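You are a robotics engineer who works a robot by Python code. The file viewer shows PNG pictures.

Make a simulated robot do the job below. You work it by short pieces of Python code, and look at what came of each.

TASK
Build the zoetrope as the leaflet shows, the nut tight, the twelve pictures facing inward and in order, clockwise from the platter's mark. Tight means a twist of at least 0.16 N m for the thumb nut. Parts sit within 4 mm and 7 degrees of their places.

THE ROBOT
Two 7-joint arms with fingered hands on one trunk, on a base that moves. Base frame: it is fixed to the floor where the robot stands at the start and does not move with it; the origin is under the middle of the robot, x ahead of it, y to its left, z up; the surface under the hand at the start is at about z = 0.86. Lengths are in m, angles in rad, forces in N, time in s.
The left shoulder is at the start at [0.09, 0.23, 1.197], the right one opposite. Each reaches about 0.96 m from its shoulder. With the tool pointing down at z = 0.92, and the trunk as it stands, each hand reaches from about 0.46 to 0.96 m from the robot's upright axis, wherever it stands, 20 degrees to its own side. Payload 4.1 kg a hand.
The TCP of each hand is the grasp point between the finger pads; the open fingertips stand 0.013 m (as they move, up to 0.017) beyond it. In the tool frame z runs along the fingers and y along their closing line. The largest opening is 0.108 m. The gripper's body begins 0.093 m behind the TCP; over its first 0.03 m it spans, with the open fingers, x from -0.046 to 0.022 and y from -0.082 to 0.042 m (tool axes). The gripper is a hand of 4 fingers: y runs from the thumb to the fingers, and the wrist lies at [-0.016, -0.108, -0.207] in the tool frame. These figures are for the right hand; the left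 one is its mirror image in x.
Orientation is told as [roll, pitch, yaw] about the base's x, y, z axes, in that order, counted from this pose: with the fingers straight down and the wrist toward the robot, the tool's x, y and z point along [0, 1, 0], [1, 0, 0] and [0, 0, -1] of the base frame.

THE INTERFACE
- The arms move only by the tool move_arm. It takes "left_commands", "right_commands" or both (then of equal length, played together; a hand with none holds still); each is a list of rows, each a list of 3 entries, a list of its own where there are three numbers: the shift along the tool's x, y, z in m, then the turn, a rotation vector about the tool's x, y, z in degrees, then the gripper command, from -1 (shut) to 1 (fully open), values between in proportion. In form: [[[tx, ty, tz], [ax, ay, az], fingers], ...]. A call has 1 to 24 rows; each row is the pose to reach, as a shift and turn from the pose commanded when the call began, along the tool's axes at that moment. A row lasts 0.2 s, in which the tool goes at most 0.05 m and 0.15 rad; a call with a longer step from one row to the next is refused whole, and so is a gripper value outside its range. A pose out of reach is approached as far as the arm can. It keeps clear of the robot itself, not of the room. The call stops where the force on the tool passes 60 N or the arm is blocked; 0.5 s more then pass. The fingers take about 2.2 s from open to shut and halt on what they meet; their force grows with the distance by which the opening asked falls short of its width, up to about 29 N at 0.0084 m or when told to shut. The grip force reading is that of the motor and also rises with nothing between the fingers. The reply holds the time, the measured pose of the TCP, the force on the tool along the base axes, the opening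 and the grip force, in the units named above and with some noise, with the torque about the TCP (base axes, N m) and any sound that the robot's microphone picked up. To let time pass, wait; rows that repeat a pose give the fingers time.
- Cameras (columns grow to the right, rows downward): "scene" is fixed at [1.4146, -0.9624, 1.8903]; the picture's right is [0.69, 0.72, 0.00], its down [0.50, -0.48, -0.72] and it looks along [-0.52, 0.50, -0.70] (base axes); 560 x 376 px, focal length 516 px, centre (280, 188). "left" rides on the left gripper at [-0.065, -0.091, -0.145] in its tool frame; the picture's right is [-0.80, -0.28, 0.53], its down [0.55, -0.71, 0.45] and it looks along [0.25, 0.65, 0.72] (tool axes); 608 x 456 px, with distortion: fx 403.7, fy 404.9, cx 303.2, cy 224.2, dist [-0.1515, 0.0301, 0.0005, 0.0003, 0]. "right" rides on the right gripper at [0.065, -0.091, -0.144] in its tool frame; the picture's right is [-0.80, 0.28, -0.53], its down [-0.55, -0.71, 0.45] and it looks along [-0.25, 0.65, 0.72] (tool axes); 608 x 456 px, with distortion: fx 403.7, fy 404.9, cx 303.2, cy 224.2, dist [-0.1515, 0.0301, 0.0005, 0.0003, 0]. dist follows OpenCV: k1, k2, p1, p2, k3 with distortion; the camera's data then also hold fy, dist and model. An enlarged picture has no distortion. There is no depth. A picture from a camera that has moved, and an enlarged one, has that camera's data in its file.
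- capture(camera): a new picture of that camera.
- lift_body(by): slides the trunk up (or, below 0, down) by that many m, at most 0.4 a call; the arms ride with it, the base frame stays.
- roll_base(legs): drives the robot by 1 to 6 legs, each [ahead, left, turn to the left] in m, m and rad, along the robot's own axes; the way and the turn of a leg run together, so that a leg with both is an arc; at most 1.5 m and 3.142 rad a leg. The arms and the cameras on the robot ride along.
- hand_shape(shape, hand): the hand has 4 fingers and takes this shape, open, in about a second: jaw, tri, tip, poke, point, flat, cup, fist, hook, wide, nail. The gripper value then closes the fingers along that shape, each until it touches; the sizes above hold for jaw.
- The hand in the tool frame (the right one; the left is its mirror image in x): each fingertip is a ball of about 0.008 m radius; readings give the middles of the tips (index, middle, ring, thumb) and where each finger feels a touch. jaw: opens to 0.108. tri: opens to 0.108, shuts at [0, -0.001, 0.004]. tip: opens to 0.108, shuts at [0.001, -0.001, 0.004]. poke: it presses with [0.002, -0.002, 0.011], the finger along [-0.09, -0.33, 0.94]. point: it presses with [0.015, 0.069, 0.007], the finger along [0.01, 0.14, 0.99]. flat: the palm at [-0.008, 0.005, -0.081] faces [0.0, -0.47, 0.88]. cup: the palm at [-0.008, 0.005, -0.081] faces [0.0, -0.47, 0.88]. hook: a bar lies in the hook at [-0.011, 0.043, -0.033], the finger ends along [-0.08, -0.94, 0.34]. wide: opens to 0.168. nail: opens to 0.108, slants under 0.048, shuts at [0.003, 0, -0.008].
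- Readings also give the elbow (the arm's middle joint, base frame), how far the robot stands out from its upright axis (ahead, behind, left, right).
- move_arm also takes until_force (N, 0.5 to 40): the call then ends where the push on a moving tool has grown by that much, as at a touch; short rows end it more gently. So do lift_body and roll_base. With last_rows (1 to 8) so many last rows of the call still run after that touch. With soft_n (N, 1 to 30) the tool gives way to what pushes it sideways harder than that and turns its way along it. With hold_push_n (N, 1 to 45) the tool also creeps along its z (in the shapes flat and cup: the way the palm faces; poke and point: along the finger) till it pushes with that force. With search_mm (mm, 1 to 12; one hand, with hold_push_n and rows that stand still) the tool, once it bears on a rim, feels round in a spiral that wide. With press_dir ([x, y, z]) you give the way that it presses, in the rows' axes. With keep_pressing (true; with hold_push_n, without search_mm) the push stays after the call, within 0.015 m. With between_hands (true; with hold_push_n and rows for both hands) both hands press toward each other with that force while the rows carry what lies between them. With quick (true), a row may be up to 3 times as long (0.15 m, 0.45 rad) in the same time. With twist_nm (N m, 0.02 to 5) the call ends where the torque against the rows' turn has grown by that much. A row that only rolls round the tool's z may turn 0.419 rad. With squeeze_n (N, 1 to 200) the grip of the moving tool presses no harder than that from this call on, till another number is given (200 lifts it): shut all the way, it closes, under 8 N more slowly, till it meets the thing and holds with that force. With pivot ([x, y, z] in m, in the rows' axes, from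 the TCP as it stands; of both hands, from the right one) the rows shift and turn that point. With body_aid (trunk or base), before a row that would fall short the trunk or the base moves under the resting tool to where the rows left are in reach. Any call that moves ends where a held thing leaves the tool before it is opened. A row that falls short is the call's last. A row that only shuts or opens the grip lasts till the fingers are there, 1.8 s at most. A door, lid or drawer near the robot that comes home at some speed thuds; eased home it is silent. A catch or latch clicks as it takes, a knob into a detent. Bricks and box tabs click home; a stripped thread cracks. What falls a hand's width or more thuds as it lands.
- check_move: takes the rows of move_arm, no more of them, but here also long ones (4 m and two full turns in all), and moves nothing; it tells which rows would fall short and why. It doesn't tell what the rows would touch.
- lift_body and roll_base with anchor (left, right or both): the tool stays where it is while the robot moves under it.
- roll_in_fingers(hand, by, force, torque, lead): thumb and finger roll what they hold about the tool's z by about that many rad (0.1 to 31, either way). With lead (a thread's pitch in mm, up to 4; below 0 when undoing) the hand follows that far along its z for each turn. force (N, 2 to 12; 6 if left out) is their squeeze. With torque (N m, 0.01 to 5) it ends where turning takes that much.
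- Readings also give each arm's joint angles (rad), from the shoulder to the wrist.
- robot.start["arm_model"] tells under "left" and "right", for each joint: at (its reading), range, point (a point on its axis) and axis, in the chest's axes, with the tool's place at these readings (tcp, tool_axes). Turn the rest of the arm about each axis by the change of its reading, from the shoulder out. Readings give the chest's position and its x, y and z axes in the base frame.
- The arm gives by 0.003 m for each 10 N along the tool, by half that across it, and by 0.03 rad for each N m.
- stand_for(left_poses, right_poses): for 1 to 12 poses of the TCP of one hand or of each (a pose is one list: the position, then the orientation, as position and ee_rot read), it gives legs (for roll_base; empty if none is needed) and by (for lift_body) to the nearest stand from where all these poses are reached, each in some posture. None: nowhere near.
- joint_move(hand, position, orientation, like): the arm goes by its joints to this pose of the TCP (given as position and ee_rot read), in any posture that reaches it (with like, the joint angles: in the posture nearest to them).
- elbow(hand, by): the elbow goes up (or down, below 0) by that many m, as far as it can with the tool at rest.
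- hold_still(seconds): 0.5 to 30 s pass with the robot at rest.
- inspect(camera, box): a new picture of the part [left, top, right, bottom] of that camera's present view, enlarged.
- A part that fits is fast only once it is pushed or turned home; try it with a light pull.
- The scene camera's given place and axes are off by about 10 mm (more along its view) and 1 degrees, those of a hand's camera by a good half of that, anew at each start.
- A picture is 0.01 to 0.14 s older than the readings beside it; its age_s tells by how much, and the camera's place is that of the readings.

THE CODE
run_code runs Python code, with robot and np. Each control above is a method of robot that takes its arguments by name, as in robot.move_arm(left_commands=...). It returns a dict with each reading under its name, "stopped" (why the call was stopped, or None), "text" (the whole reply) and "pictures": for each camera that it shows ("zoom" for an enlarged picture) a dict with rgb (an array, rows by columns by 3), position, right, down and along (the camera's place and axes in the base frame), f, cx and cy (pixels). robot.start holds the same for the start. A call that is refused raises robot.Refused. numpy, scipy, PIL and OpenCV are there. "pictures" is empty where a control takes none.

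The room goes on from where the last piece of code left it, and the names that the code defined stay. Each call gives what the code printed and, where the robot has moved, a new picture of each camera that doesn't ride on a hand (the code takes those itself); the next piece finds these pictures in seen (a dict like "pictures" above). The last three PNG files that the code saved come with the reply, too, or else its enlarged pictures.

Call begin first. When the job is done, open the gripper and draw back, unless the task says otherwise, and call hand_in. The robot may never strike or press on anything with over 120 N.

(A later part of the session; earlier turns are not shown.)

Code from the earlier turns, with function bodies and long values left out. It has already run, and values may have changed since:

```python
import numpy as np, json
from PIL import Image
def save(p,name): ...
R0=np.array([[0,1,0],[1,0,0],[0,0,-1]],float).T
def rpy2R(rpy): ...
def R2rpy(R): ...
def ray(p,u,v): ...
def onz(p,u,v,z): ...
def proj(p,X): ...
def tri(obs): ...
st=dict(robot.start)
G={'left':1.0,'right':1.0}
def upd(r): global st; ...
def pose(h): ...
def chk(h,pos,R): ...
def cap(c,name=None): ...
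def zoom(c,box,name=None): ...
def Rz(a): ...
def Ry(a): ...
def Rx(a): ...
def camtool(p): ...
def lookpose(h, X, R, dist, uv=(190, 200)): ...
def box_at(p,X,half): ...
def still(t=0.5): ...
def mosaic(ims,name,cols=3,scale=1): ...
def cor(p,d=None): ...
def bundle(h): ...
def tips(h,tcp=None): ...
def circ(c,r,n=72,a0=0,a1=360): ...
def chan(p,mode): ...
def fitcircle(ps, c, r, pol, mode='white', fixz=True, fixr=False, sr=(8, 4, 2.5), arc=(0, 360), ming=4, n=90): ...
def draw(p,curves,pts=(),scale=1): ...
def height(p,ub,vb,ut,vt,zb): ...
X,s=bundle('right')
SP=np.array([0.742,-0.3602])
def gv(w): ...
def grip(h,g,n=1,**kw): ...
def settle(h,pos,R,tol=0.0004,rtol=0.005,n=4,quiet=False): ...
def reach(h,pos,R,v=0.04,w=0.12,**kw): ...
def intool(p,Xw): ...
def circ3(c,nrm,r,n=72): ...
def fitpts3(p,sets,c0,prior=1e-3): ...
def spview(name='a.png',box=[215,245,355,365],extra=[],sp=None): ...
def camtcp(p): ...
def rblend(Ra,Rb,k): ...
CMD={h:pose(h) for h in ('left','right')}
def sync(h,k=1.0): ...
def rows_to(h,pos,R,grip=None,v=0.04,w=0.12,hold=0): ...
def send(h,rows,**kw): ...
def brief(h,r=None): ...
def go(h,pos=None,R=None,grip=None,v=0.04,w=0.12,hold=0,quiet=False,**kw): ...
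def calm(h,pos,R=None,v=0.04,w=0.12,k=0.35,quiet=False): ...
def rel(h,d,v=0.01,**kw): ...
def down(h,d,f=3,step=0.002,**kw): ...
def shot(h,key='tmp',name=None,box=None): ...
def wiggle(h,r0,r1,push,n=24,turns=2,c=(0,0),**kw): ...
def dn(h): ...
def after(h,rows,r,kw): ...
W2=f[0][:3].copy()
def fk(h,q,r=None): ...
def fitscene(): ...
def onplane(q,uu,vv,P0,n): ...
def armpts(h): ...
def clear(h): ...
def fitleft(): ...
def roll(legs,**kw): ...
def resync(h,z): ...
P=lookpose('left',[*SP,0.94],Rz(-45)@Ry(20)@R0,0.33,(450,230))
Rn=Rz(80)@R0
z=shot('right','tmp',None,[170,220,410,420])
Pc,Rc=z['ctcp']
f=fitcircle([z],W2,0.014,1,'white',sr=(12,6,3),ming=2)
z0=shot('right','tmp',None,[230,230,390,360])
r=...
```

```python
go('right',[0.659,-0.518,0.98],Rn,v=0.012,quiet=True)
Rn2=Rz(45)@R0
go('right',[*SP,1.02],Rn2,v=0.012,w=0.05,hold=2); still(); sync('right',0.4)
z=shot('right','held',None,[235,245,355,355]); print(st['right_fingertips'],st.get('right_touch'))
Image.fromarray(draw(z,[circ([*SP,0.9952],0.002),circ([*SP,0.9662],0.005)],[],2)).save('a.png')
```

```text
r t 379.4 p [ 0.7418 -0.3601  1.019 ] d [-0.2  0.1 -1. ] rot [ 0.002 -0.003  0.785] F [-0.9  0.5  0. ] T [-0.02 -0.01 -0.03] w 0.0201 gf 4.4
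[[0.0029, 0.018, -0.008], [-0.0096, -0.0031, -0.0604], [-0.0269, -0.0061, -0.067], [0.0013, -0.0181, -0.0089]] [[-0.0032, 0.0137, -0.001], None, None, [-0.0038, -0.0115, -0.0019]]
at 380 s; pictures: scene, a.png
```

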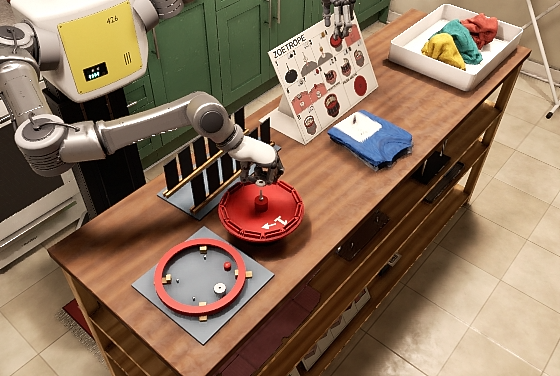

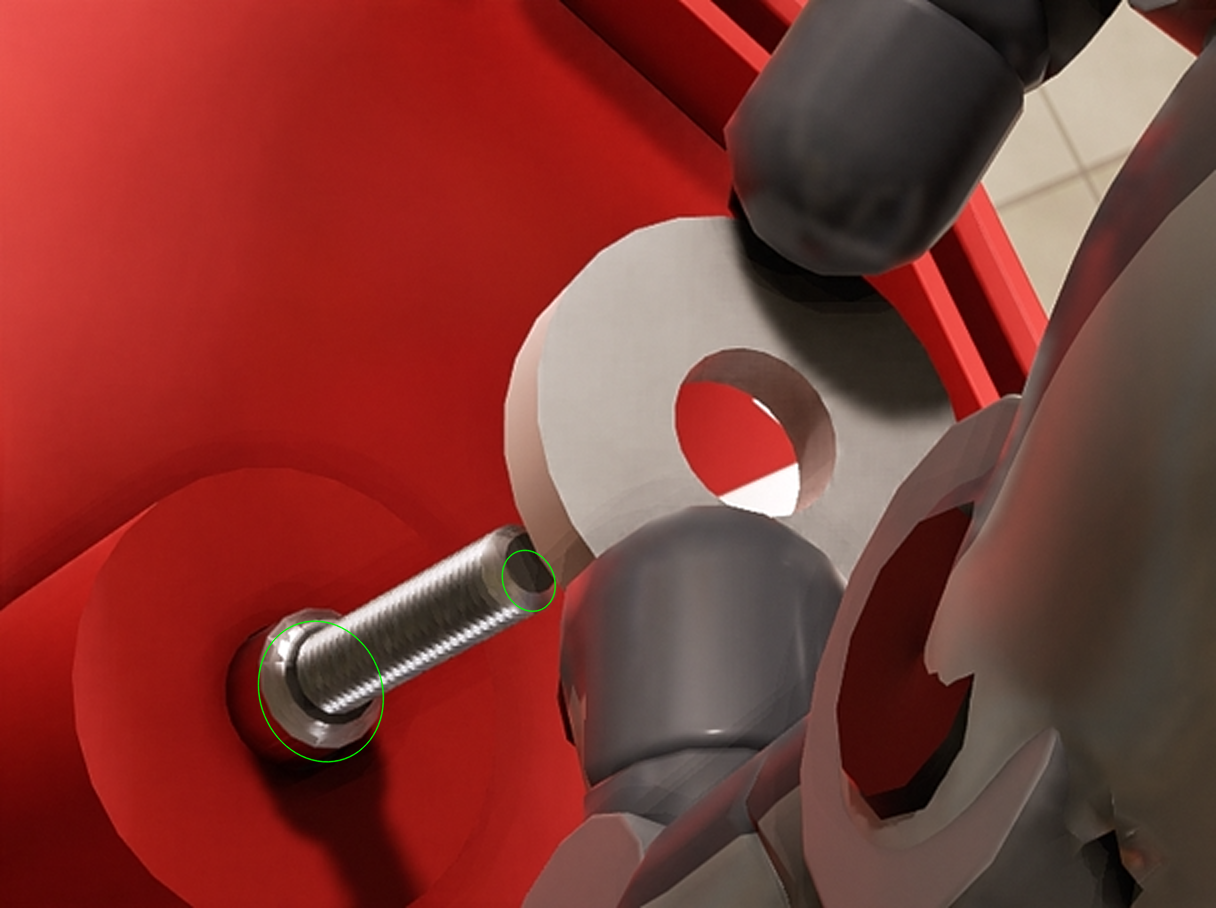

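```python
outer=np.array([(680,217),(620,238),(568,285),(543,345),(538,410),(552,480),(590,548),(880,285),(925,345),(952,410)])/2
hole=np.array([(735,348),(692,368),(674,412),(686,462),(718,496),(812,500),(835,455),(825,400),(785,362)])/2
Pc,Rc=z['ctcp']
c,n,e=fitpts3(z,[(0.014,0,outer),(0.0052,0,hole)],Pc+[0,0,0.004]); print(Rc.T@(c-Pc),n,e)
T=onz(cor(z),531/2,560/2,0.9952); print(T,c)
d=T-(c-n*0.004); print(d)
rel('right',[d[0],d[1],-0.012],hold=2)
r=down('right',0.034,2.0,0.003)
r=down('right',0.014,2.0,0.001)
z=shot('right','held',None,[245,235,365,345]); print(st['right_fingertips'],st.get('right_touch'))
Image.fromarray(draw(z,[],[],2)).save('a.png')
```

```text
[-0.0001  0.0013 -0.0028] [-0.1216  0.0987  0.9877] 0.08778623913211253
[ 0.7427 -0.3591  0.9952] [ 0.7424 -0.3586  1.0221]
[-0.0001 -0.     -0.0229]
r t 380.8 p [ 0.7425 -0.3597  1.0076] d [0.8 0.5 0. ] rot [ 0.002 -0.003  0.785] F [-0.6  0.3  0.3] T [ 0.02 -0.02 -0.03] w 0.0201 gf 4.4
r t 383.7 p [ 0.742  -0.3628  0.9734] d [ 0.3 -2.6 -0.2] rot [ 0.002 -0.003  0.785] F [-0.6  0.5  0.3] T [-0.01  0.    0.02] w 0.0176 gf 4.4
  >> stopped in row 7 (right hand): the force on the tool changed by as much as was asked; the commanded pose now lies on the row's line, as far along as the tool got
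r t 385.5 p [ 0.742  -0.3607  0.9696] d [ 0.3 -0.5 -0. ] rot [ 0.002 -0.003  0.785] F [0.4 1.7 1.2] T [-0.02  0.02  0.01] w 0.0184 gf 4.4
[[0.002, 0.0178, -0.0068], [-0.0096, -0.0031, -0.0604], [-0.0269, -0.0061, -0.067], [0.0008, -0.0169, -0.0096]] [[-0.0021, 0.014, -0.0001], None, None, [-0.0032, -0.0116, -0.0017]]
at 386 s; pictures: scene, a.png
```

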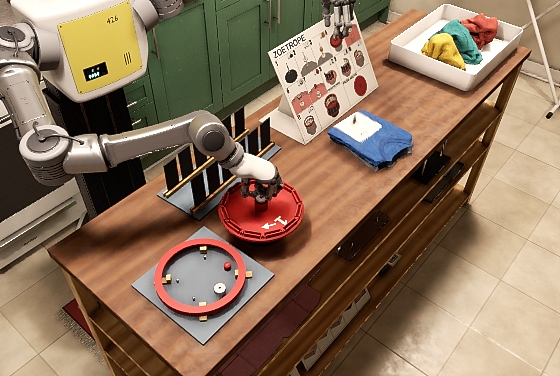

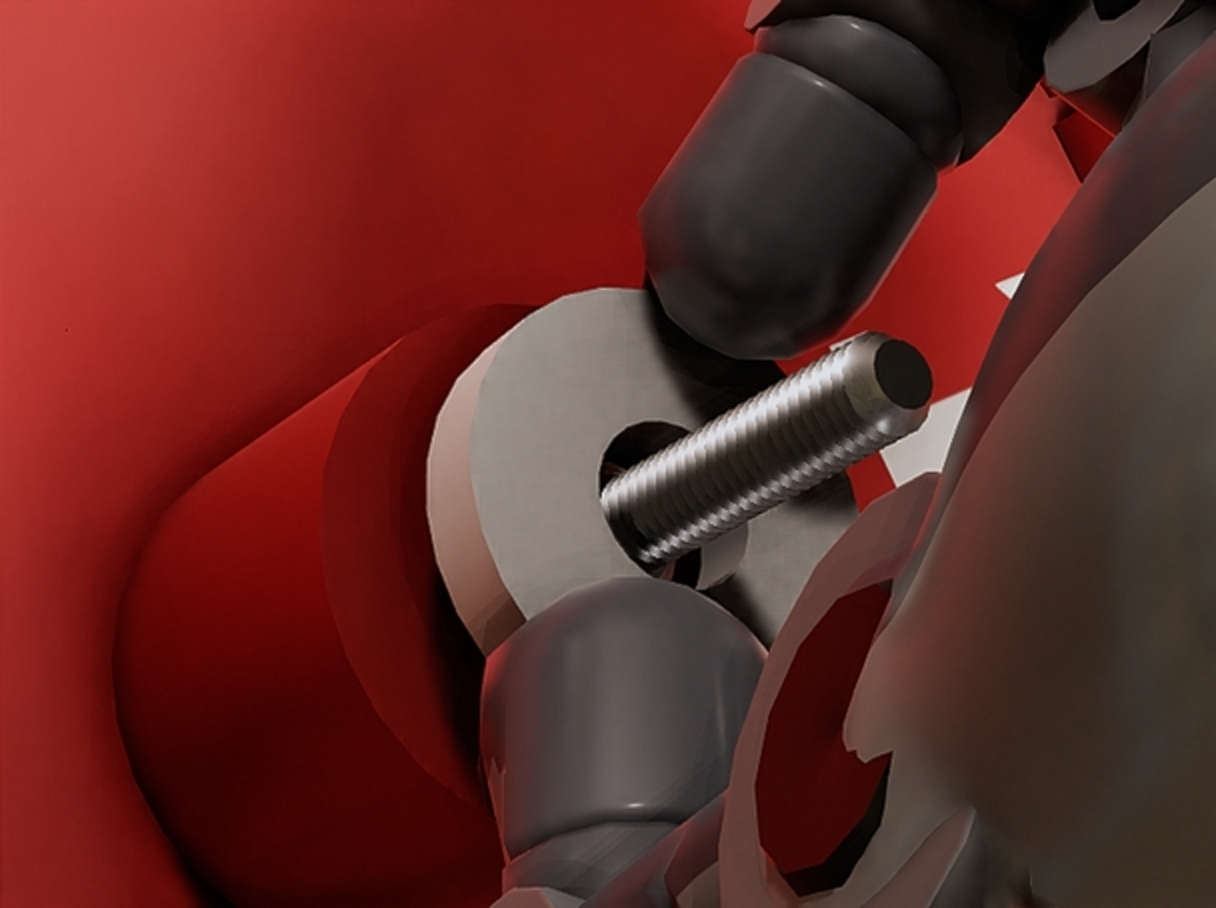

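```python
r=wiggle('right',0.0003,0.001,1.5,c=(-0.0006,0.0011),n=20)
z1=shot('right','held',None,[245,235,365,345]); print(st['right_fingertips'],st.get('right_touch'))
r=grip('right',gv(0.04),3); brief('right')
z2=shot('right','held',None,[245,235,365,345])
mosaic([z1,z2],'a.png',2)
```

```text
r t 389.7 p [ 0.7426 -0.3607  0.9639] d [ 1.5 -1.6 -0. ] rot [ 0.002 -0.005  0.785] F [-0.9 -1.   2. ] T [ 0.03 -0.05  0.05] w 0.0187 gf 4.1
[[0.0019, 0.017, -0.0071], [-0.0096, -0.0031, -0.0604], [-0.0269, -0.0061, -0.067], [0.001, -0.0183, -0.0079]] [[-0.001, 0.013, -0.0011], None, None, [-0.0031, -0.0121, -0.0012]]
r t 391.9 p [ 0.7424 -0.3606  0.9641] d [ 1.3 -1.5  0.2] rot [ 0.002 -0.003  0.785] F [0.2 0.2 0.5] T [ 0.04 -0.01  0.03] w 0.039 gf 0.0
at 392 s; pictures: scene, a.png
```

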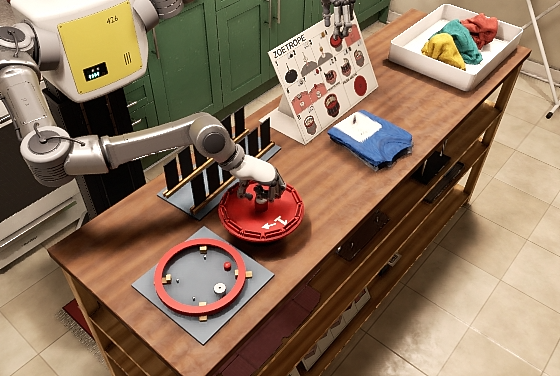

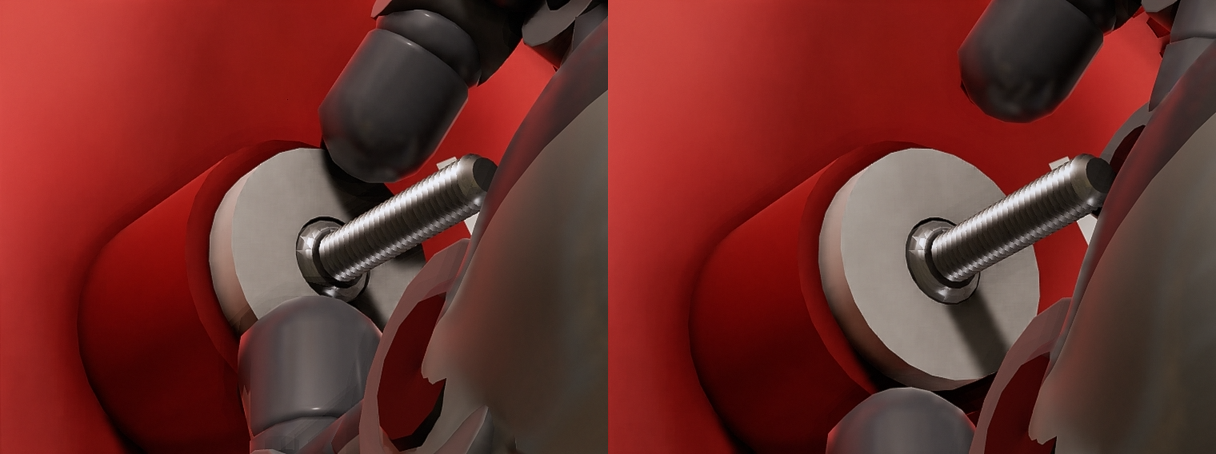

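```python
rel('right',[0,0,0.07],v=0.015,hold=1)
NUT=X['nut'].copy()
for y in (100,90,80,70,60,-50,-70):
    print(y,chk('right',[NUT[0],NUT[1],0.885],Rz(y)@R0)['text'][:230].split('\n')[0])
```

```text
r t 393.5 p [ 0.7427 -0.3605  1.0319] d [ 1.6 -1.4 -2. ] rot [ 0.002 -0.003  0.785] F [ 0.6  1.1 -0.1] T [-0.01  0.   -0.03] w 0.039 gf 0.0
100 right hand would fall short: row 2 (row 2: the arm is stretched; short by 0.041 m and 0.14 rad; no clear posture reaches the last pose from here; it does with the base 0.1 m ahead and 0.0 to the left; it does with the tool turned 
90 right hand would fall short: row 2 (row 2: the arm is stretched; short by 0.017 m and 0.052 rad; no clear posture reaches the last pose from here; it does with the base 0.1 m ahead and 0.0 to the left; it does with the tool turned
80 every row is in reach
70 every row is in reach
60 every row is in reach
-50 every row is in reach
-70 every row is in reach
at 393 s; pictures: scene
```

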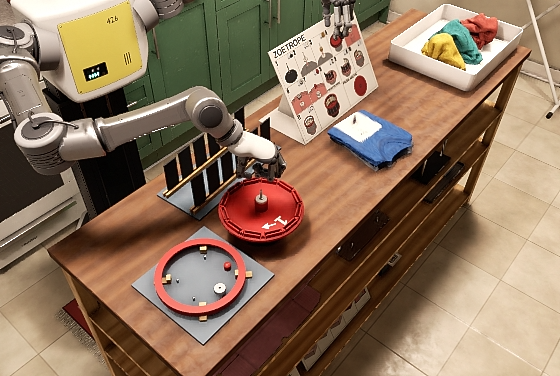

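```python
Rt=Rz(-75)@R0
print(chk('right',[NUT[0],NUT[1],0.885],Rt)['text'][:100])
go('right',[0.78,-0.5,1.06],Rz(-10)@R0)
r=upd(robot.hand_shape(shape='tri',hand='right')); G['right']=1
r=grip('right',gv(0.036),2,squeeze_n=200)
calm('right',[NUT[0],NUT[1],1.0],Rt,k=0.5); print(st['right_joint angles'],st['right_elbow'])
calm('right',[NUT[0],NUT[1],0.915],Rt,v=0.015,k=0.5)
z=shot('right','tmp',None,[190,220,400,400]); Pc,Rc=z['ctcp']
f=fitcircle([z],NUT,0.0033,-1,'gray',sr=(12,6,3),ming=2); print(f,Rc.T@(f[0][:3]-Pc))
Image.fromarray(draw(z,[circ(f[0][:3],0.0033),circ(f[0][:3],0.013),circ(f[0][:3]-[0,0,0.010],0.013)],tips('right',z['ctcp']),2)).save('a.png')
```

```text
every row is in reach
right fingertips at the last pose, as now bent (base frame): [[0.841, -0.598, 
r t 395.9 p [ 0.7813 -0.4999  1.0598] d [ 1.3  0.1 -0.2] rot [-0.003  0.    -0.174] F [ 0.2 -0.4 -0.3] T [ 0.03 -0.01  0.  ] w 0.0391 gf 0.1
r t 402.3 p [ 0.8318 -0.5719  0.9997] d [ 0.1 -1.6 -0.3] rot [ 0.001 -0.001 -1.306] F [-0.3  0.4  0. ] T [ 0.01 -0.02  0.01] w 0.0366 gf 0.1
[1.456, 0.354, -1.204, 0.808, 0.878, -1.838, 1.965] [0.5036, -0.6267, 1.1667]
r t 405.3 p [ 0.8326 -0.5699  0.9136] d [ 0.9  0.4 -1.4] rot [ 0.001 -0.001 -1.306] F [-0.8  1.  -0.9] T [ 0.   -0.02 -0.02] w 0.0366 gf 0.0
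(array([ 0.8314, -0.5703,  0.8855,  0.0033]), (90, 0.049)) [-0.0002 -0.0008  0.029 ]
at 405 s; pictures: scene, a.png
```

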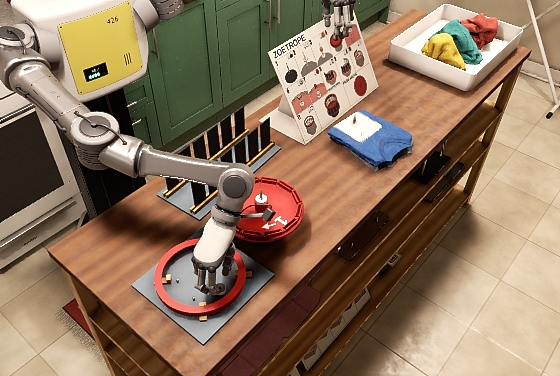

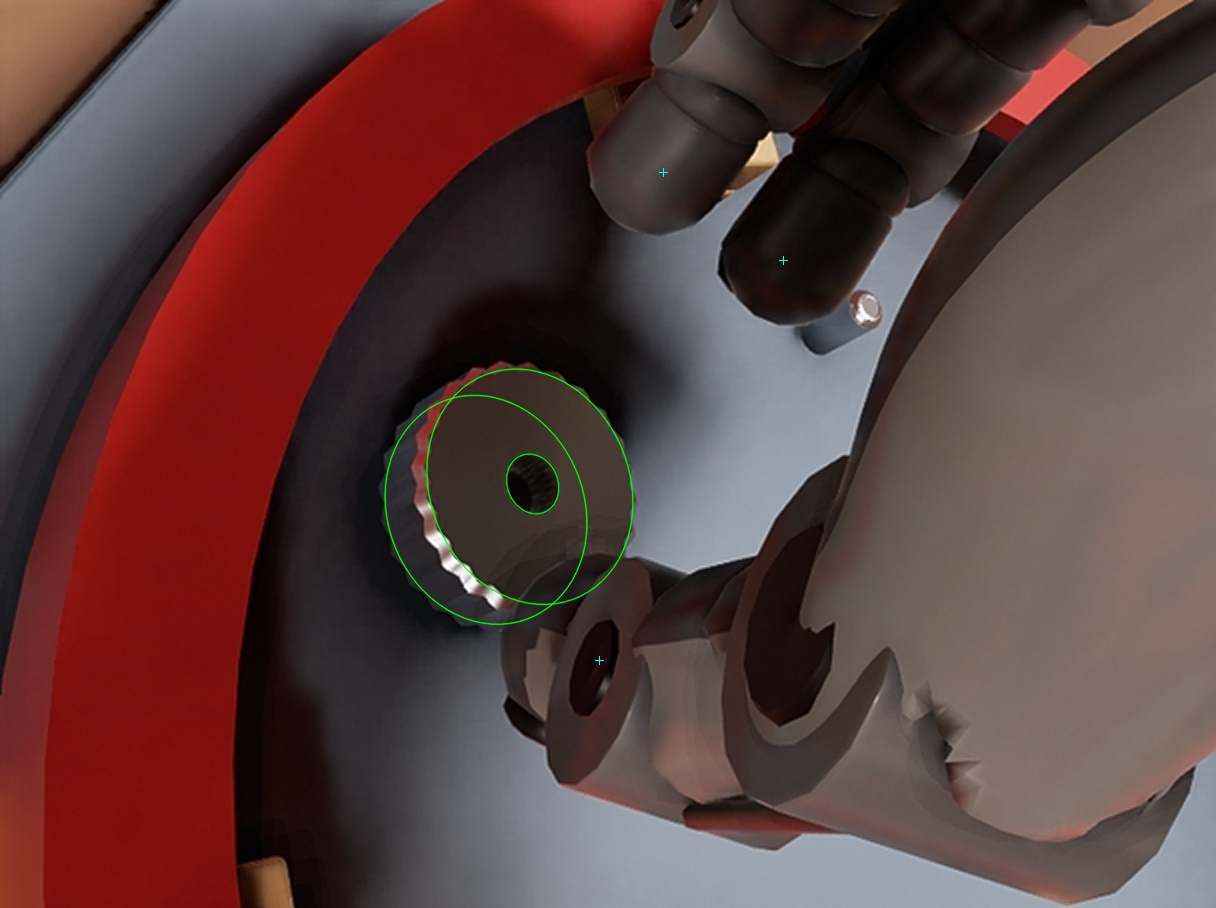

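```python
r=go('right',[CMD['right'][0][0],CMD['right'][0][1],0.8838],None,v=0.003,until_force=3)
if not r['stopped']:
    r=send('right',[[[0,0,0],[0,0,0],-1]]*3,squeeze_n=14); brief('right'); print(r['right_fingertips'],r.get('right_touch'))
    z1=shot('right','tmp',None,[230,230,390,360])
    r=rel('right',[0,0,0.035],v=0.005,hold=2); print(r['right_fingertips'],r.get('right_touch')); still()
    z2=shot('right','held',None,[230,230,390,360])
    mosaic([z1,z2],'a.png',2)
```

```text
r t 407.8 p [ 0.8334 -0.5721  0.8845] d [ 1.3 -2.   0.7] rot [ 0.001  0.001 -1.306] F [ 0.1  0.3 -0.4] T [0.   0.03 0.  ] w 0.0366 gf 0.1
r t 409.5 p [ 0.833  -0.5709  0.8836] d [ 0.9 -0.8 -0.2] rot [ 0.003 -0.001 -1.306] F [1.  0.2 0.3] T [ 0.02 -0.01 -0.02] w 0.0212 gf 9.8
[[0.0084, 0.0152, 0.0045], [-0.0099, 0.0163, 0.0046], [-0.0267, -0.0078, -0.0658], [-0.001, -0.0209, 0.0032]] [[0.0057, 0.0111, 0.0047], [-0.0079, 0.0109, 0.003], None, [0.0004, -0.0139, 0.0028]]
r t 411.8 p [ 0.8318 -0.5715  0.9194] d [-0.3 -1.4  0.6] rot [ 0.001 -0.001 -1.306] F [-0.4 -0.2  0.9] T [ 0.01 -0.01 -0.01] w 0.0222 gf 9.7
[[0.0084, 0.0152, 0.0045], [-0.0099, 0.0163, 0.0046], [-0.026, -0.0042, -0.0713], [-0.0014, -0.0201, 0.0017]] [[0.006, 0.0115, 0.0043], [-0.0068, 0.0115, 0.0031], None, [-0.0004, -0.014, 0.0018]]
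at 412 s; pictures: scene, a.png
```

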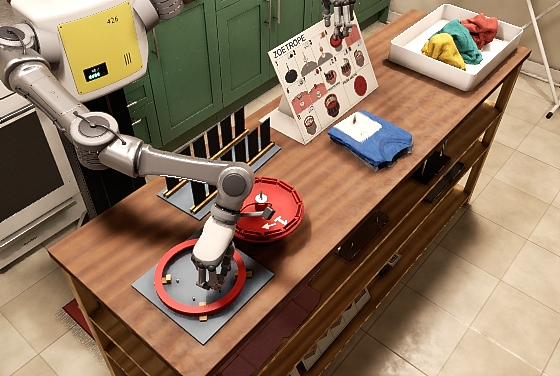

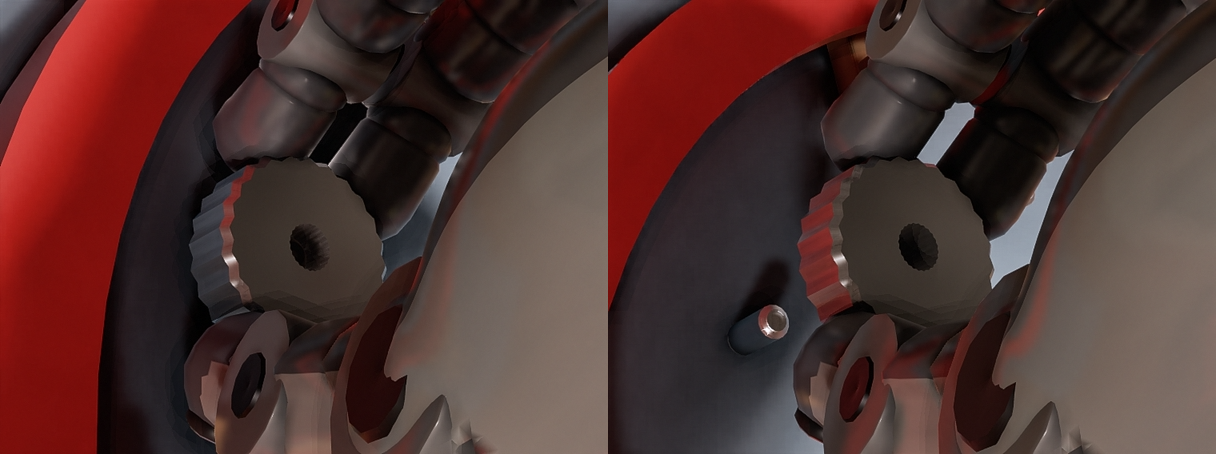

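```python
rel('right',[0,0,0.11],v=0.02,quiet=True)
Rt=Rz(50)@R0
go('right',[*SP,1.035],Rt,v=0.02,w=0.1,quiet=True)
calm('right',[*SP,1.026],Rt,v=0.005,k=0.4); print(st['right_fingertips'],st.get('right_touch'))
z=shot('right','held',None,[235,245,355,355]); Pc,Rc=z['ctcp']
f=fitcircle([z],Pc+Rc@[0.0005,-0.002,-0.0017],0.0033,-1,'gray',sr=(14,6,3),ming=1); print(f,Rc.T@(f[0][:3]-Pc))
Image.fromarray(draw(z,[circ([*SP,0.9952],0.002),circ([*SP,0.9662],0.005),circ(f[0][:3],0.0033),circ(f[0][:3],0.013),circ(f[0][:3]-[0,0,0.011],0.0138)],[],2)).save('a.png')
```

```text
r t 420.9 p [ 0.7425 -0.3602  1.0258] d [ 0.5 -0.  -0.2] rot [ 0.002 -0.003  0.865] F [-0.3  0.6 -0.1] T [0.02 0.02 0.  ] w 0.0221 gf 9.6
[[0.0084, 0.0152, 0.0045], [-0.0099, 0.0161, 0.0032], [-0.026, -0.0042, -0.0713], [-0.0014, -0.0202, 0.0023]] [[0.0064, 0.0105, 0.0043], [-0.0077, 0.0104, 0.0048], None, [0.0003, -0.0137, 0.0022]]
(array([ 0.7434, -0.3619,  1.0276,  0.0033]), (83, 0.079)) [-0.0004 -0.0004 -0.0017]
at 421 s; pictures: scene, a.png
```

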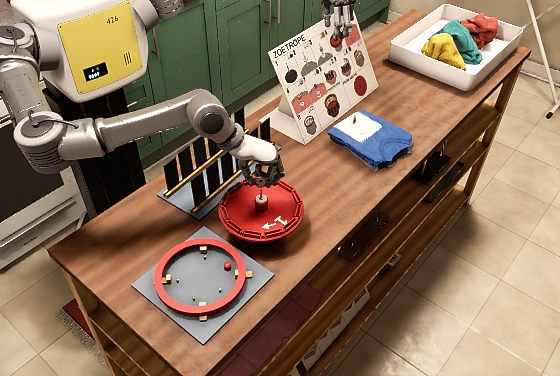

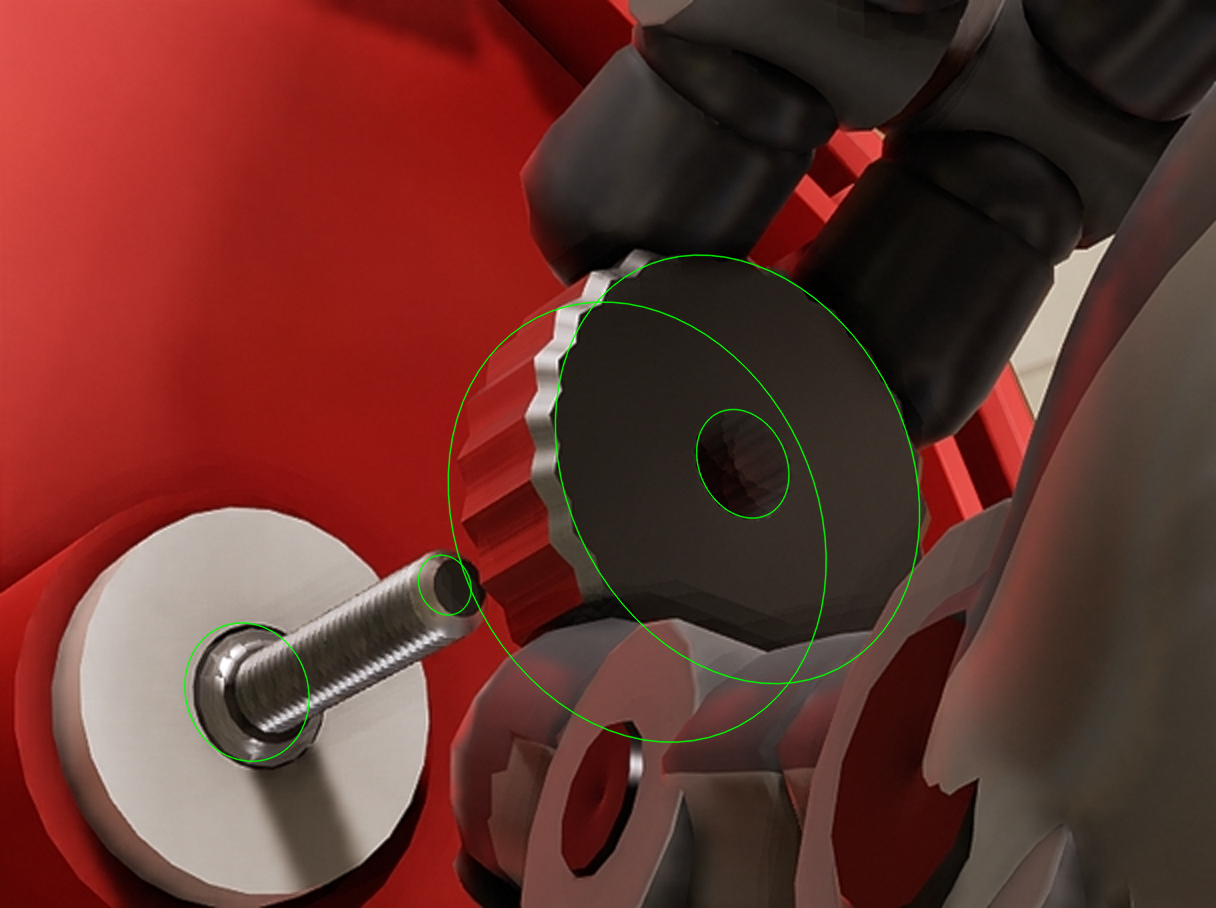

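```python
q=cor(z); T=onz(q,460/2,587/2,0.9952); print(T)
fw=fitcircle([z],[T[0],T[1],0.9655],0.014,1,'white',fixz=False,fixr=True,sr=(8,4,2)); print(fw)
d=T-f[0][:3]; print(d)
rel('right',[d[0],d[1],-0.014],v=0.004,hold=2); still()
z=shot('right','held',None,[235,245,355,355]); Pc,Rc=z['ctcp']
f=fitcircle([z],Pc+Rc@[-0.0004,-0.0004,-0.0017],0.0033,-1,'gray',sr=(14,6,3),ming=1); print(f,Rc.T@(f[0][:3]-Pc))
fw=fitcircle([z],[T[0],T[1],0.9655],0.014,1,'white',fixz=False,fixr=True,sr=(12,6,2)); print(fw)
fw=fitcircle([z],[T[0],T[1],0.9655],0.014,1,'white',sr=(12,6,2)); print(fw)
Image.fromarray(draw(z,[circ(fw[0][:3],0.014),circ(f[0][:3],0.0033)],[[*fw[0][:2],zz] for zz in (0.9662,0.9952,f[0][2])],2)).save('a.png')
```

```text
[ 0.7432 -0.3606  0.9952]
(array([ 0.7427, -0.3607,  0.9666,  0.014 ]), (83, 0.035))
[-0.0003  0.0013 -0.0324]
r t 422.6 p [ 0.7432 -0.3586  1.0122] d [1.3 0.2 0.3] rot [ 0.002 -0.003  0.865] F [ 0.1 -0.1 -0.3] T [ 0.01 -0.01 -0.02] w 0.0225 gf 9.7
(array([ 0.7442, -0.3619,  1.0135,  0.0033]), (87, 0.113)) [-0.0005 -0.0003 -0.0017]
(array([ 0.7435, -0.3615,  0.9672,  0.014 ]), (57, 0.026))
(array([ 0.7446, -0.3612,  0.9655,  0.0141]), (57, 0.028))
at 423 s; pictures: scene, a.png
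```

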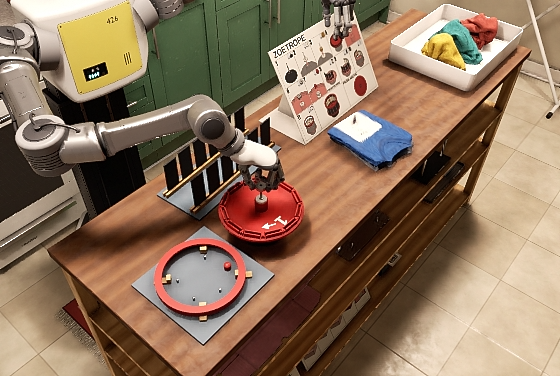

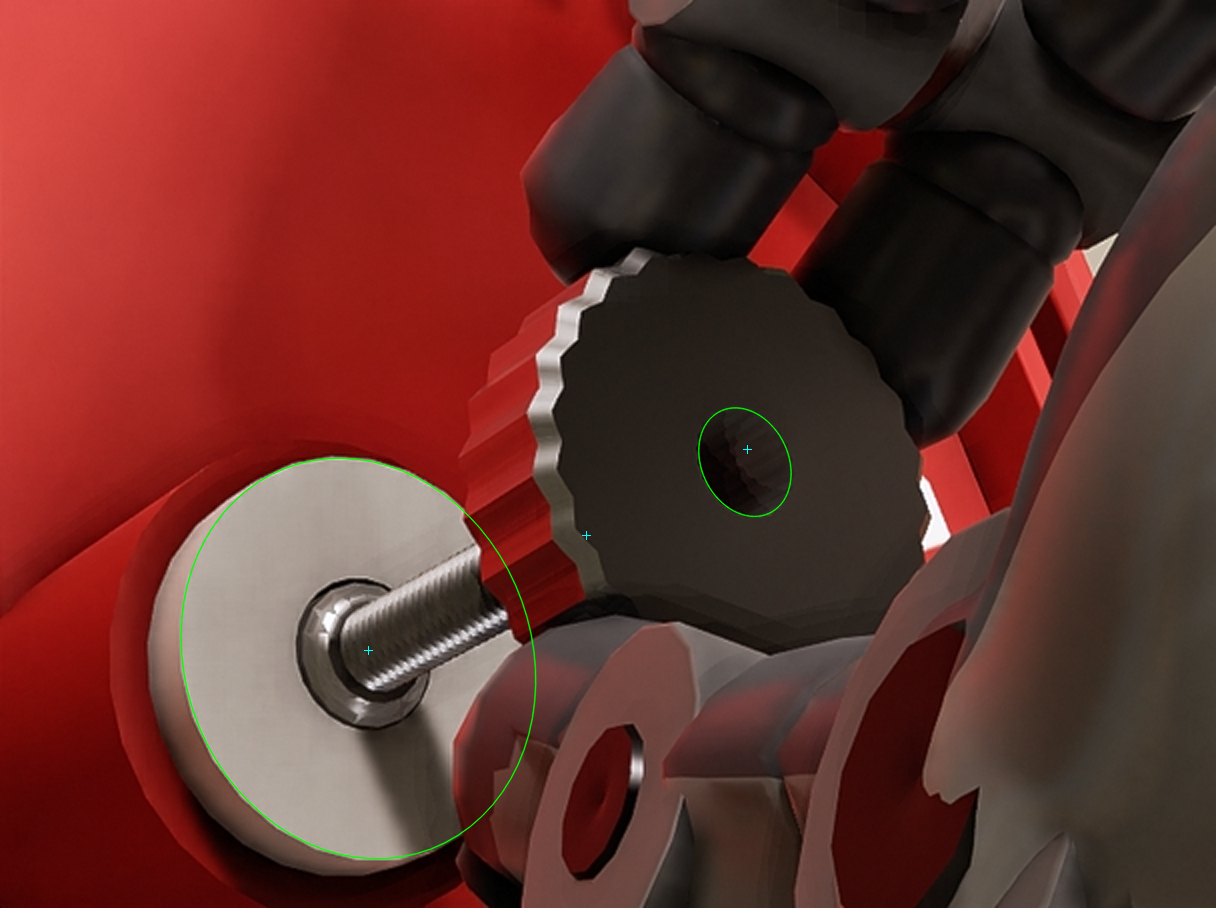

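```python
rel('right',[0,0.0004,0],quiet=True)
r=down('right',0.014,2.0,0.001)
r=go('right',None,None,hold=5,hold_push_n=2.5)
z=shot('right','held',None,[235,245,355,355]); Pc,Rc=z['ctcp']; print(Pc)
f=fitcircle([z],Pc+Rc@[-0.0004,-0.0004,-0.0017],0.0033,-1,'gray',sr=(14,6,3),ming=1); print(f,Rc.T@(f[0][:3]-Pc))
fw=fitcircle([z],[T[0],T[1],0.966],0.014,1,'white',sr=(12,6,2)); print(fw)
Image.fromarray(draw(z,[circ(fw[0][:3],0.014),circ(f[0][:3],0.0033)],[[*fw[0][:2],zz] for zz in (0.9662,0.9952,f[0][2])],2)).save('a.png')
```

```text
r t 427.1 p [ 0.7423 -0.3589  0.9975] d [ 0.4 -0.5 -0.4] rot [ 0.002 -0.003  0.865] F [-0.6 -0.2  0.1] T [ 0.   -0.01  0.01] w 0.0221 gf 9.7
r t 428.8 p [ 0.7424 -0.3596  0.9912] d [ 0.5 -1.2 -0. ] rot [ 0.002 -0.003  0.865] F [0.2 0.5 0.5] T [ 0.01  0.03 -0.01] w 0.0219 gf 10.2
[ 0.743  -0.359   0.9914]
(array([ 0.7426, -0.3603,  0.9931,  0.0027]), (63, 0.116)) [-0.0005 -0.0012 -0.0017]
(array([ 0.7445, -0.3594,  0.966 ,  0.0145]), (33, 0.125))
at 429 s; pictures: scene, a.png
```

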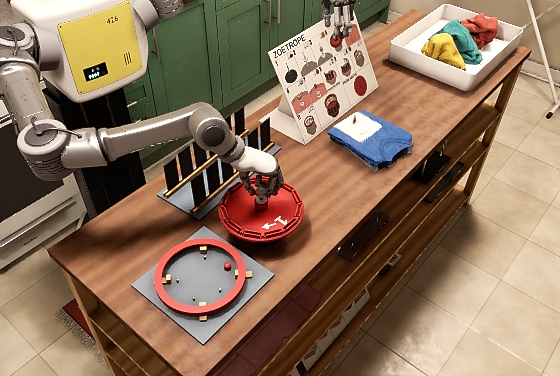

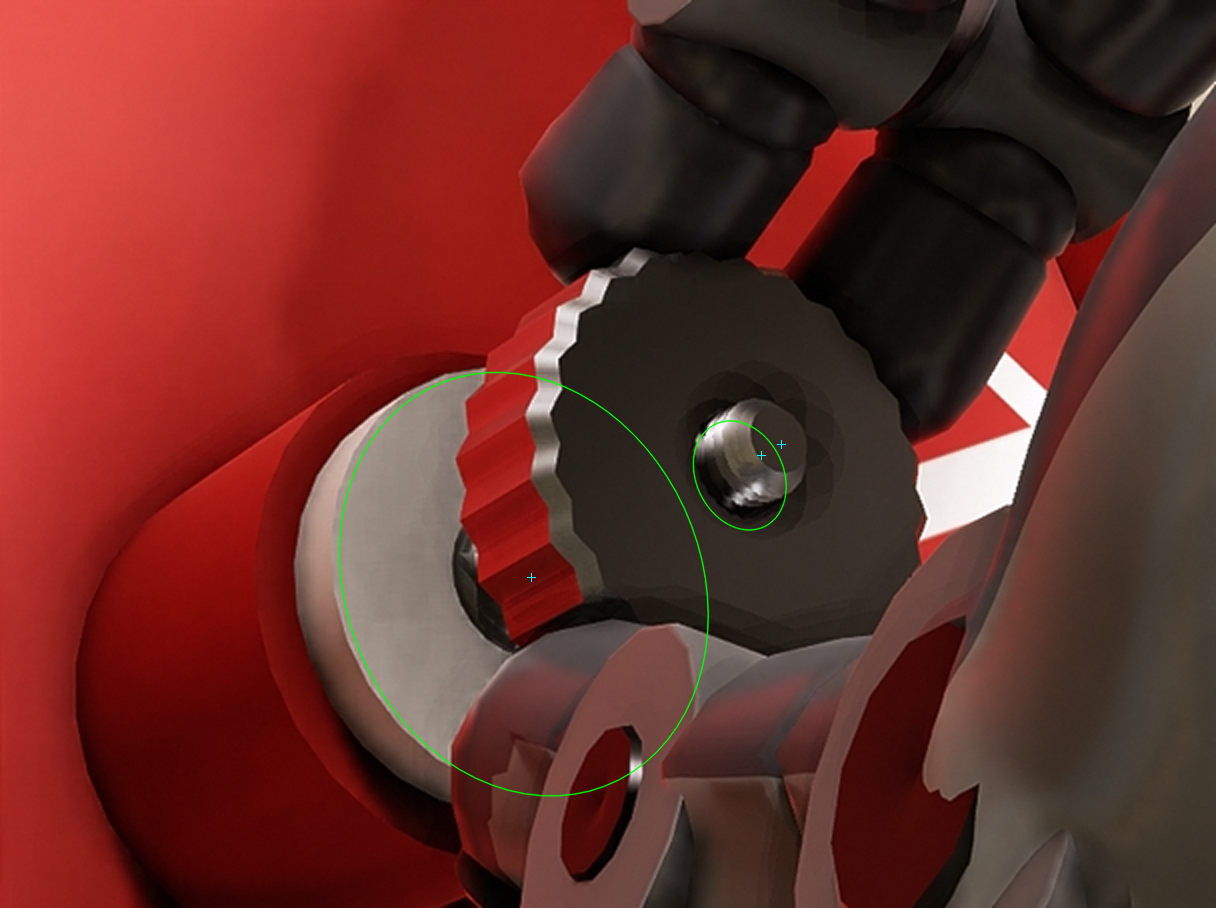

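```python
r=down('right',0.02,2.5,0.001)
r=still(1); brief('right')
z=shot('right','held',None,[235,245,355,355]); Pc,Rc=z['ctcp']; print(Pc)
Image.fromarray(draw(z,[],[],2)).save('a.png')
```

```text
>> stopped in row 9 (right hand): the force on the tool changed by as much as was asked; the commanded pose now lies on the row's line, as far along as the tool got
r t 431.1 p [ 0.7426 -0.3591  0.9861] d [ 0.7 -0.7 -0. ] rot [ 0.002 -0.005  0.865] F [0.6 1.  1.3] T [ 0.03  0.   -0.01] w 0.0208 gf 13.9
r t 432.1 p [ 0.7425 -0.3591  0.986 ] d [ 0.6 -0.7 -0.1] rot [ 0.    -0.005  0.865] F [2.  0.9 1.8] T [ 0.02 -0.01 -0.01] w 0.0208 gf 10.2
[ 0.7438 -0.3603  0.9861]
at 432 s; pictures: scene, a.png
```

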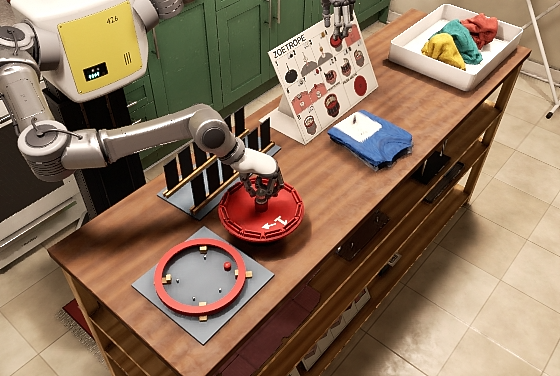

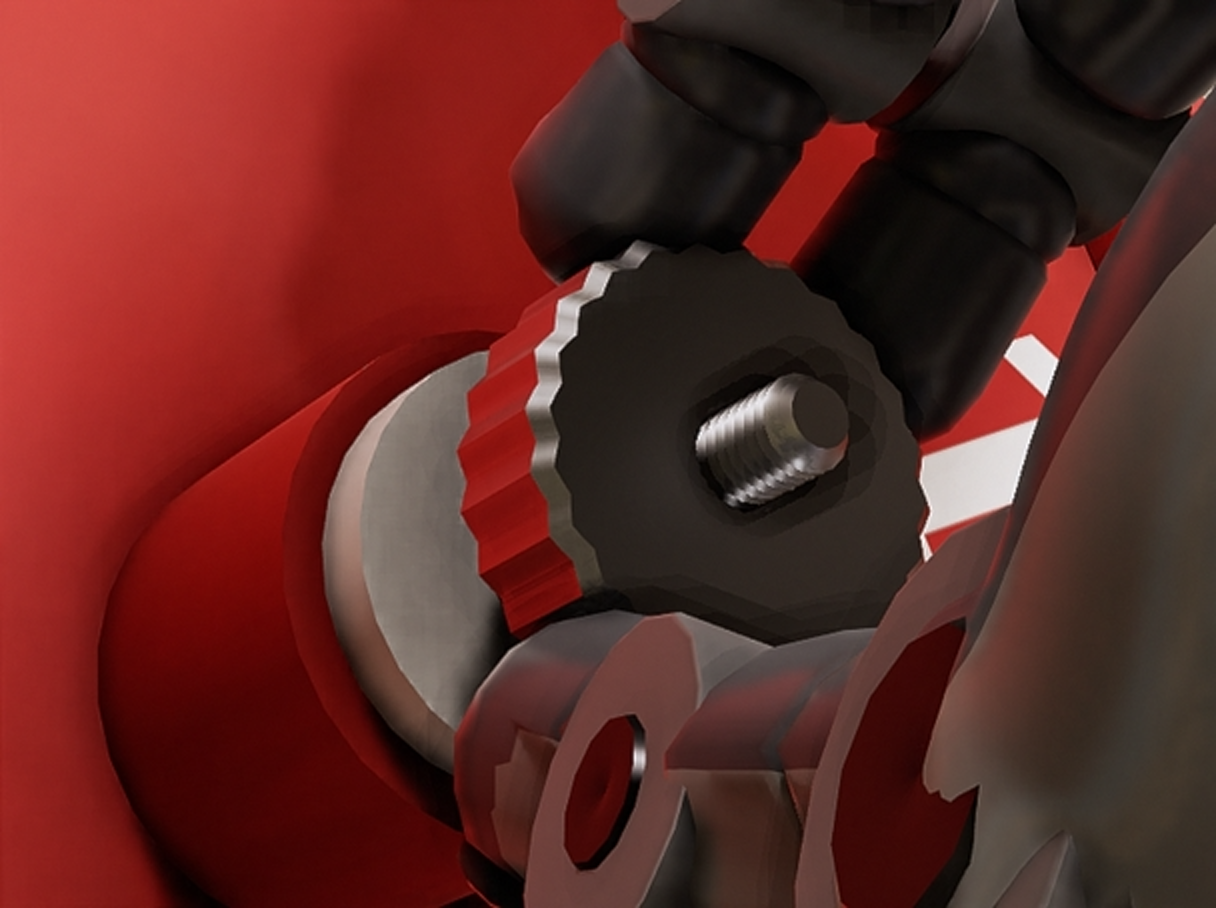

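```python
rel('right',[0.0006,0.0003,0],hold=1)
def twist(h,deg,step=6,piv=(0,0,0),**kw):
    n=int(np.ceil(abs(deg)/step)); piv=np.array(piv,float); rows=[]
    for i in range(1,n+1):
        a=deg*i/n; rows.append([list(map(float,piv-Rz(a)@piv)),[0,0,float(a)],G[h]])
    r=send(h,rows,**kw); brief(h); return r
r=twist('right',110,5,piv=(0,-0.001,0),hold_push_n=3,twist_nm=0.15)
r=still(1); brief('right')
z=shot('right','held',None,[235,245,355,355]); Pc,Rc=z['ctcp']; print(Pc)
Image.fromarray(draw(z,[],[],2)).save('a.png')
```

```text
r t 433.8 p [ 0.7431 -0.3589  0.986 ] d [ 0.6 -0.8 -0.1] rot [ 0.002 -0.003  0.865] F [-1.2 -0.7  1.1] T [ 0.02 -0.02 -0.05] w 0.0221 gf 9.7
r t 438.7 p [ 0.7435 -0.3606  0.9853] d [ 1.1 -0.8 -0. ] rot [ 0.    -0.001 -1.053] F [ 2.  -0.1  1.6] T [-0.01 -0.05  0.01] w 0.0207 gf 12.5
r t 439.7 p [ 0.7435 -0.3605  0.9849] d [ 1.1 -0.7 -0.4] rot [ 0.     0.001 -1.051] F [-1.4 -0.8  2.3] T [ 0.    0.   -0.01] w 0.0219 gf 14.1
[ 0.7437 -0.3612  0.9849]
at 440 s; pictures: scene, a.png
```

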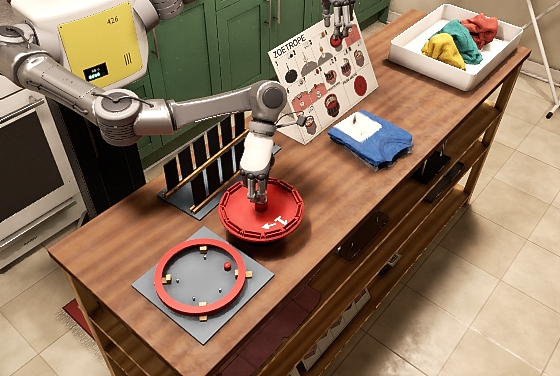

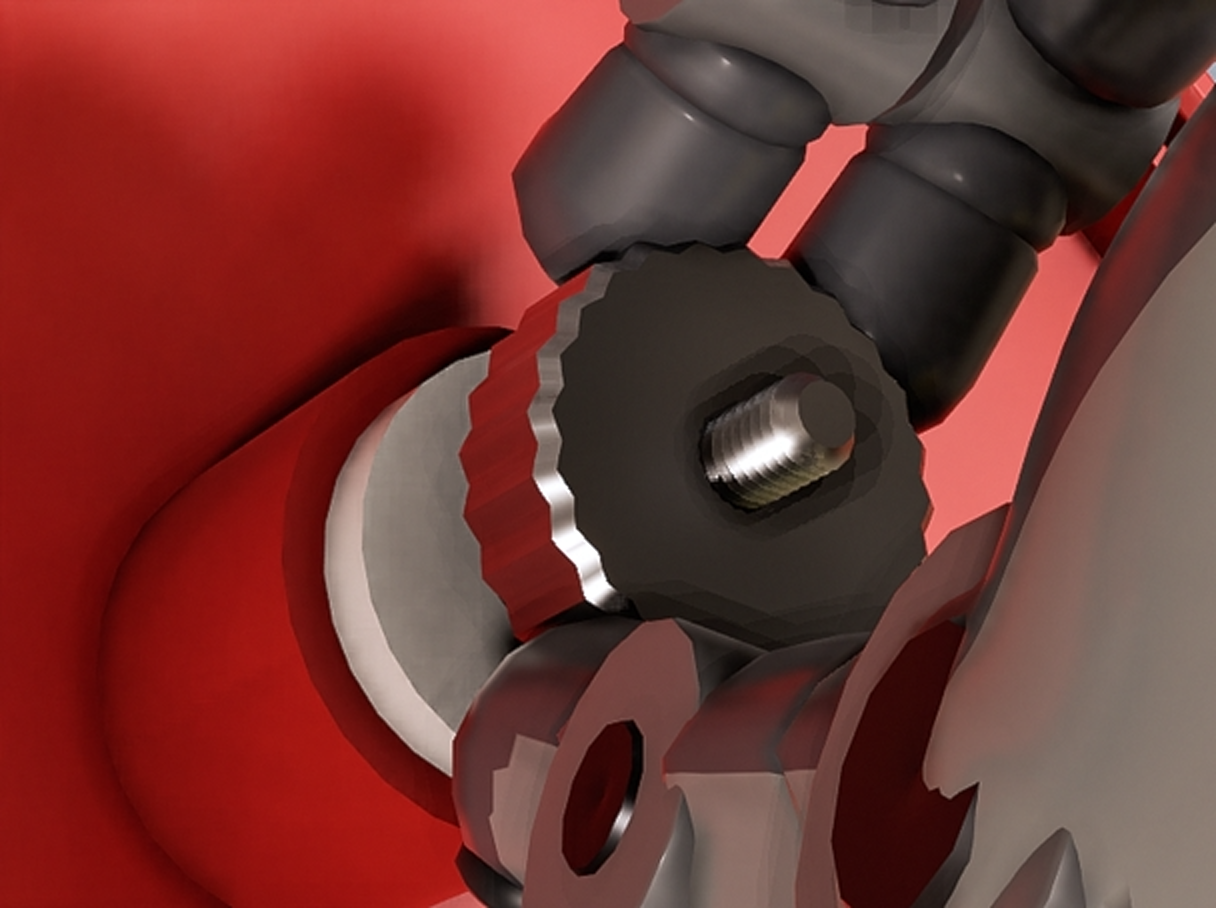

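```python
r=grip('right',gv(0.05),3)
Rt=Rz(15)@R0
rel('right',[0,0,0.03],quiet=True)
r=upd(robot.hand_shape(shape='tip',hand='right')); G['right']=1
r=grip('right',gv(0.04),2)
calm('right',[0.7425,-0.3600,1.01],Rt)
calm('right',[0.7425,-0.3600,0.985],Rt,v=0.005); print(st['right_fingertips'])
z0=shot('right','held',None,[225,235,365,355]); Pc,Rc=z0['ctcp']; print(Pc)
r=upd(robot.roll_in_fingers(hand='right',by=6.28,force=6,torque=0.1,lead=1.0)); print(r['text'][-500:]); brief('right')
z1=shot('right','held',None,[225,235,365,355])
mosaic([z0,z1],'a.png',2)
```

```text
r t 449.4 p [ 0.744  -0.361   1.0091] d [ 1.5 -1.  -0.9] rot [-0.004  0.002  0.263] F [ 0.4 -0.1 -0.8] T [ 0.01 -0.01 -0.01] w 0.0404 gf 0.0
r t 451.4 p [ 0.7438 -0.3605  0.9839] d [ 1.3 -0.5 -1.1] rot [-0.004  0.001  0.263] F [0.  0.1 0.7] T [ 0.02 -0.02  0.01] w 0.0404 gf 0.0
[[0.0003, 0.0262, 0.0046], [-0.0089, -0.004, -0.0503], [-0.0273, -0.008, -0.0603], [-0.002, -0.0281, 0.0027]]
[ 0.7441 -0.361   0.9824]
, 0.003], [-0.0089, -0.004, -0.0503], [-0.0273, -0.008, -0.0603], [-0.0034, -0.0356, 0.002]]
right_joint angles: [1.384, 0.222, -1.148, 1.262, 0.74, -1.895, 1.92]
right_elbow: [0.4919, -0.5883, 1.1287]
trunk travel left (down, up): [-0.69, 0.25]
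robot x, y, heading: [0.0213, -0.4031, 0.025]
stands out: [0.771, 0.292, 0.666, 0.308]
chest position: [0.0069, -0.4028, 1.1868]
chest axes: [[0.9998, 0.0168, 0.0135], [-0.0168, 0.9999, 0.0007], [-0.0135, -0.001, 0.9999]]
fingers rolled: 6.283
strokes: 5
r t 499.4 p [ 0.7444 -0.3616  0.9825] d [ 1.4 -1.4 -2.1] rot [ 0.011 -0.004 -0.759] F [-0.9 -0.2  0.4] T [-0.02 -0.03 -0.03] w 0.0554 gf 0.1
at 499 s; pictures: scene, a.png
```

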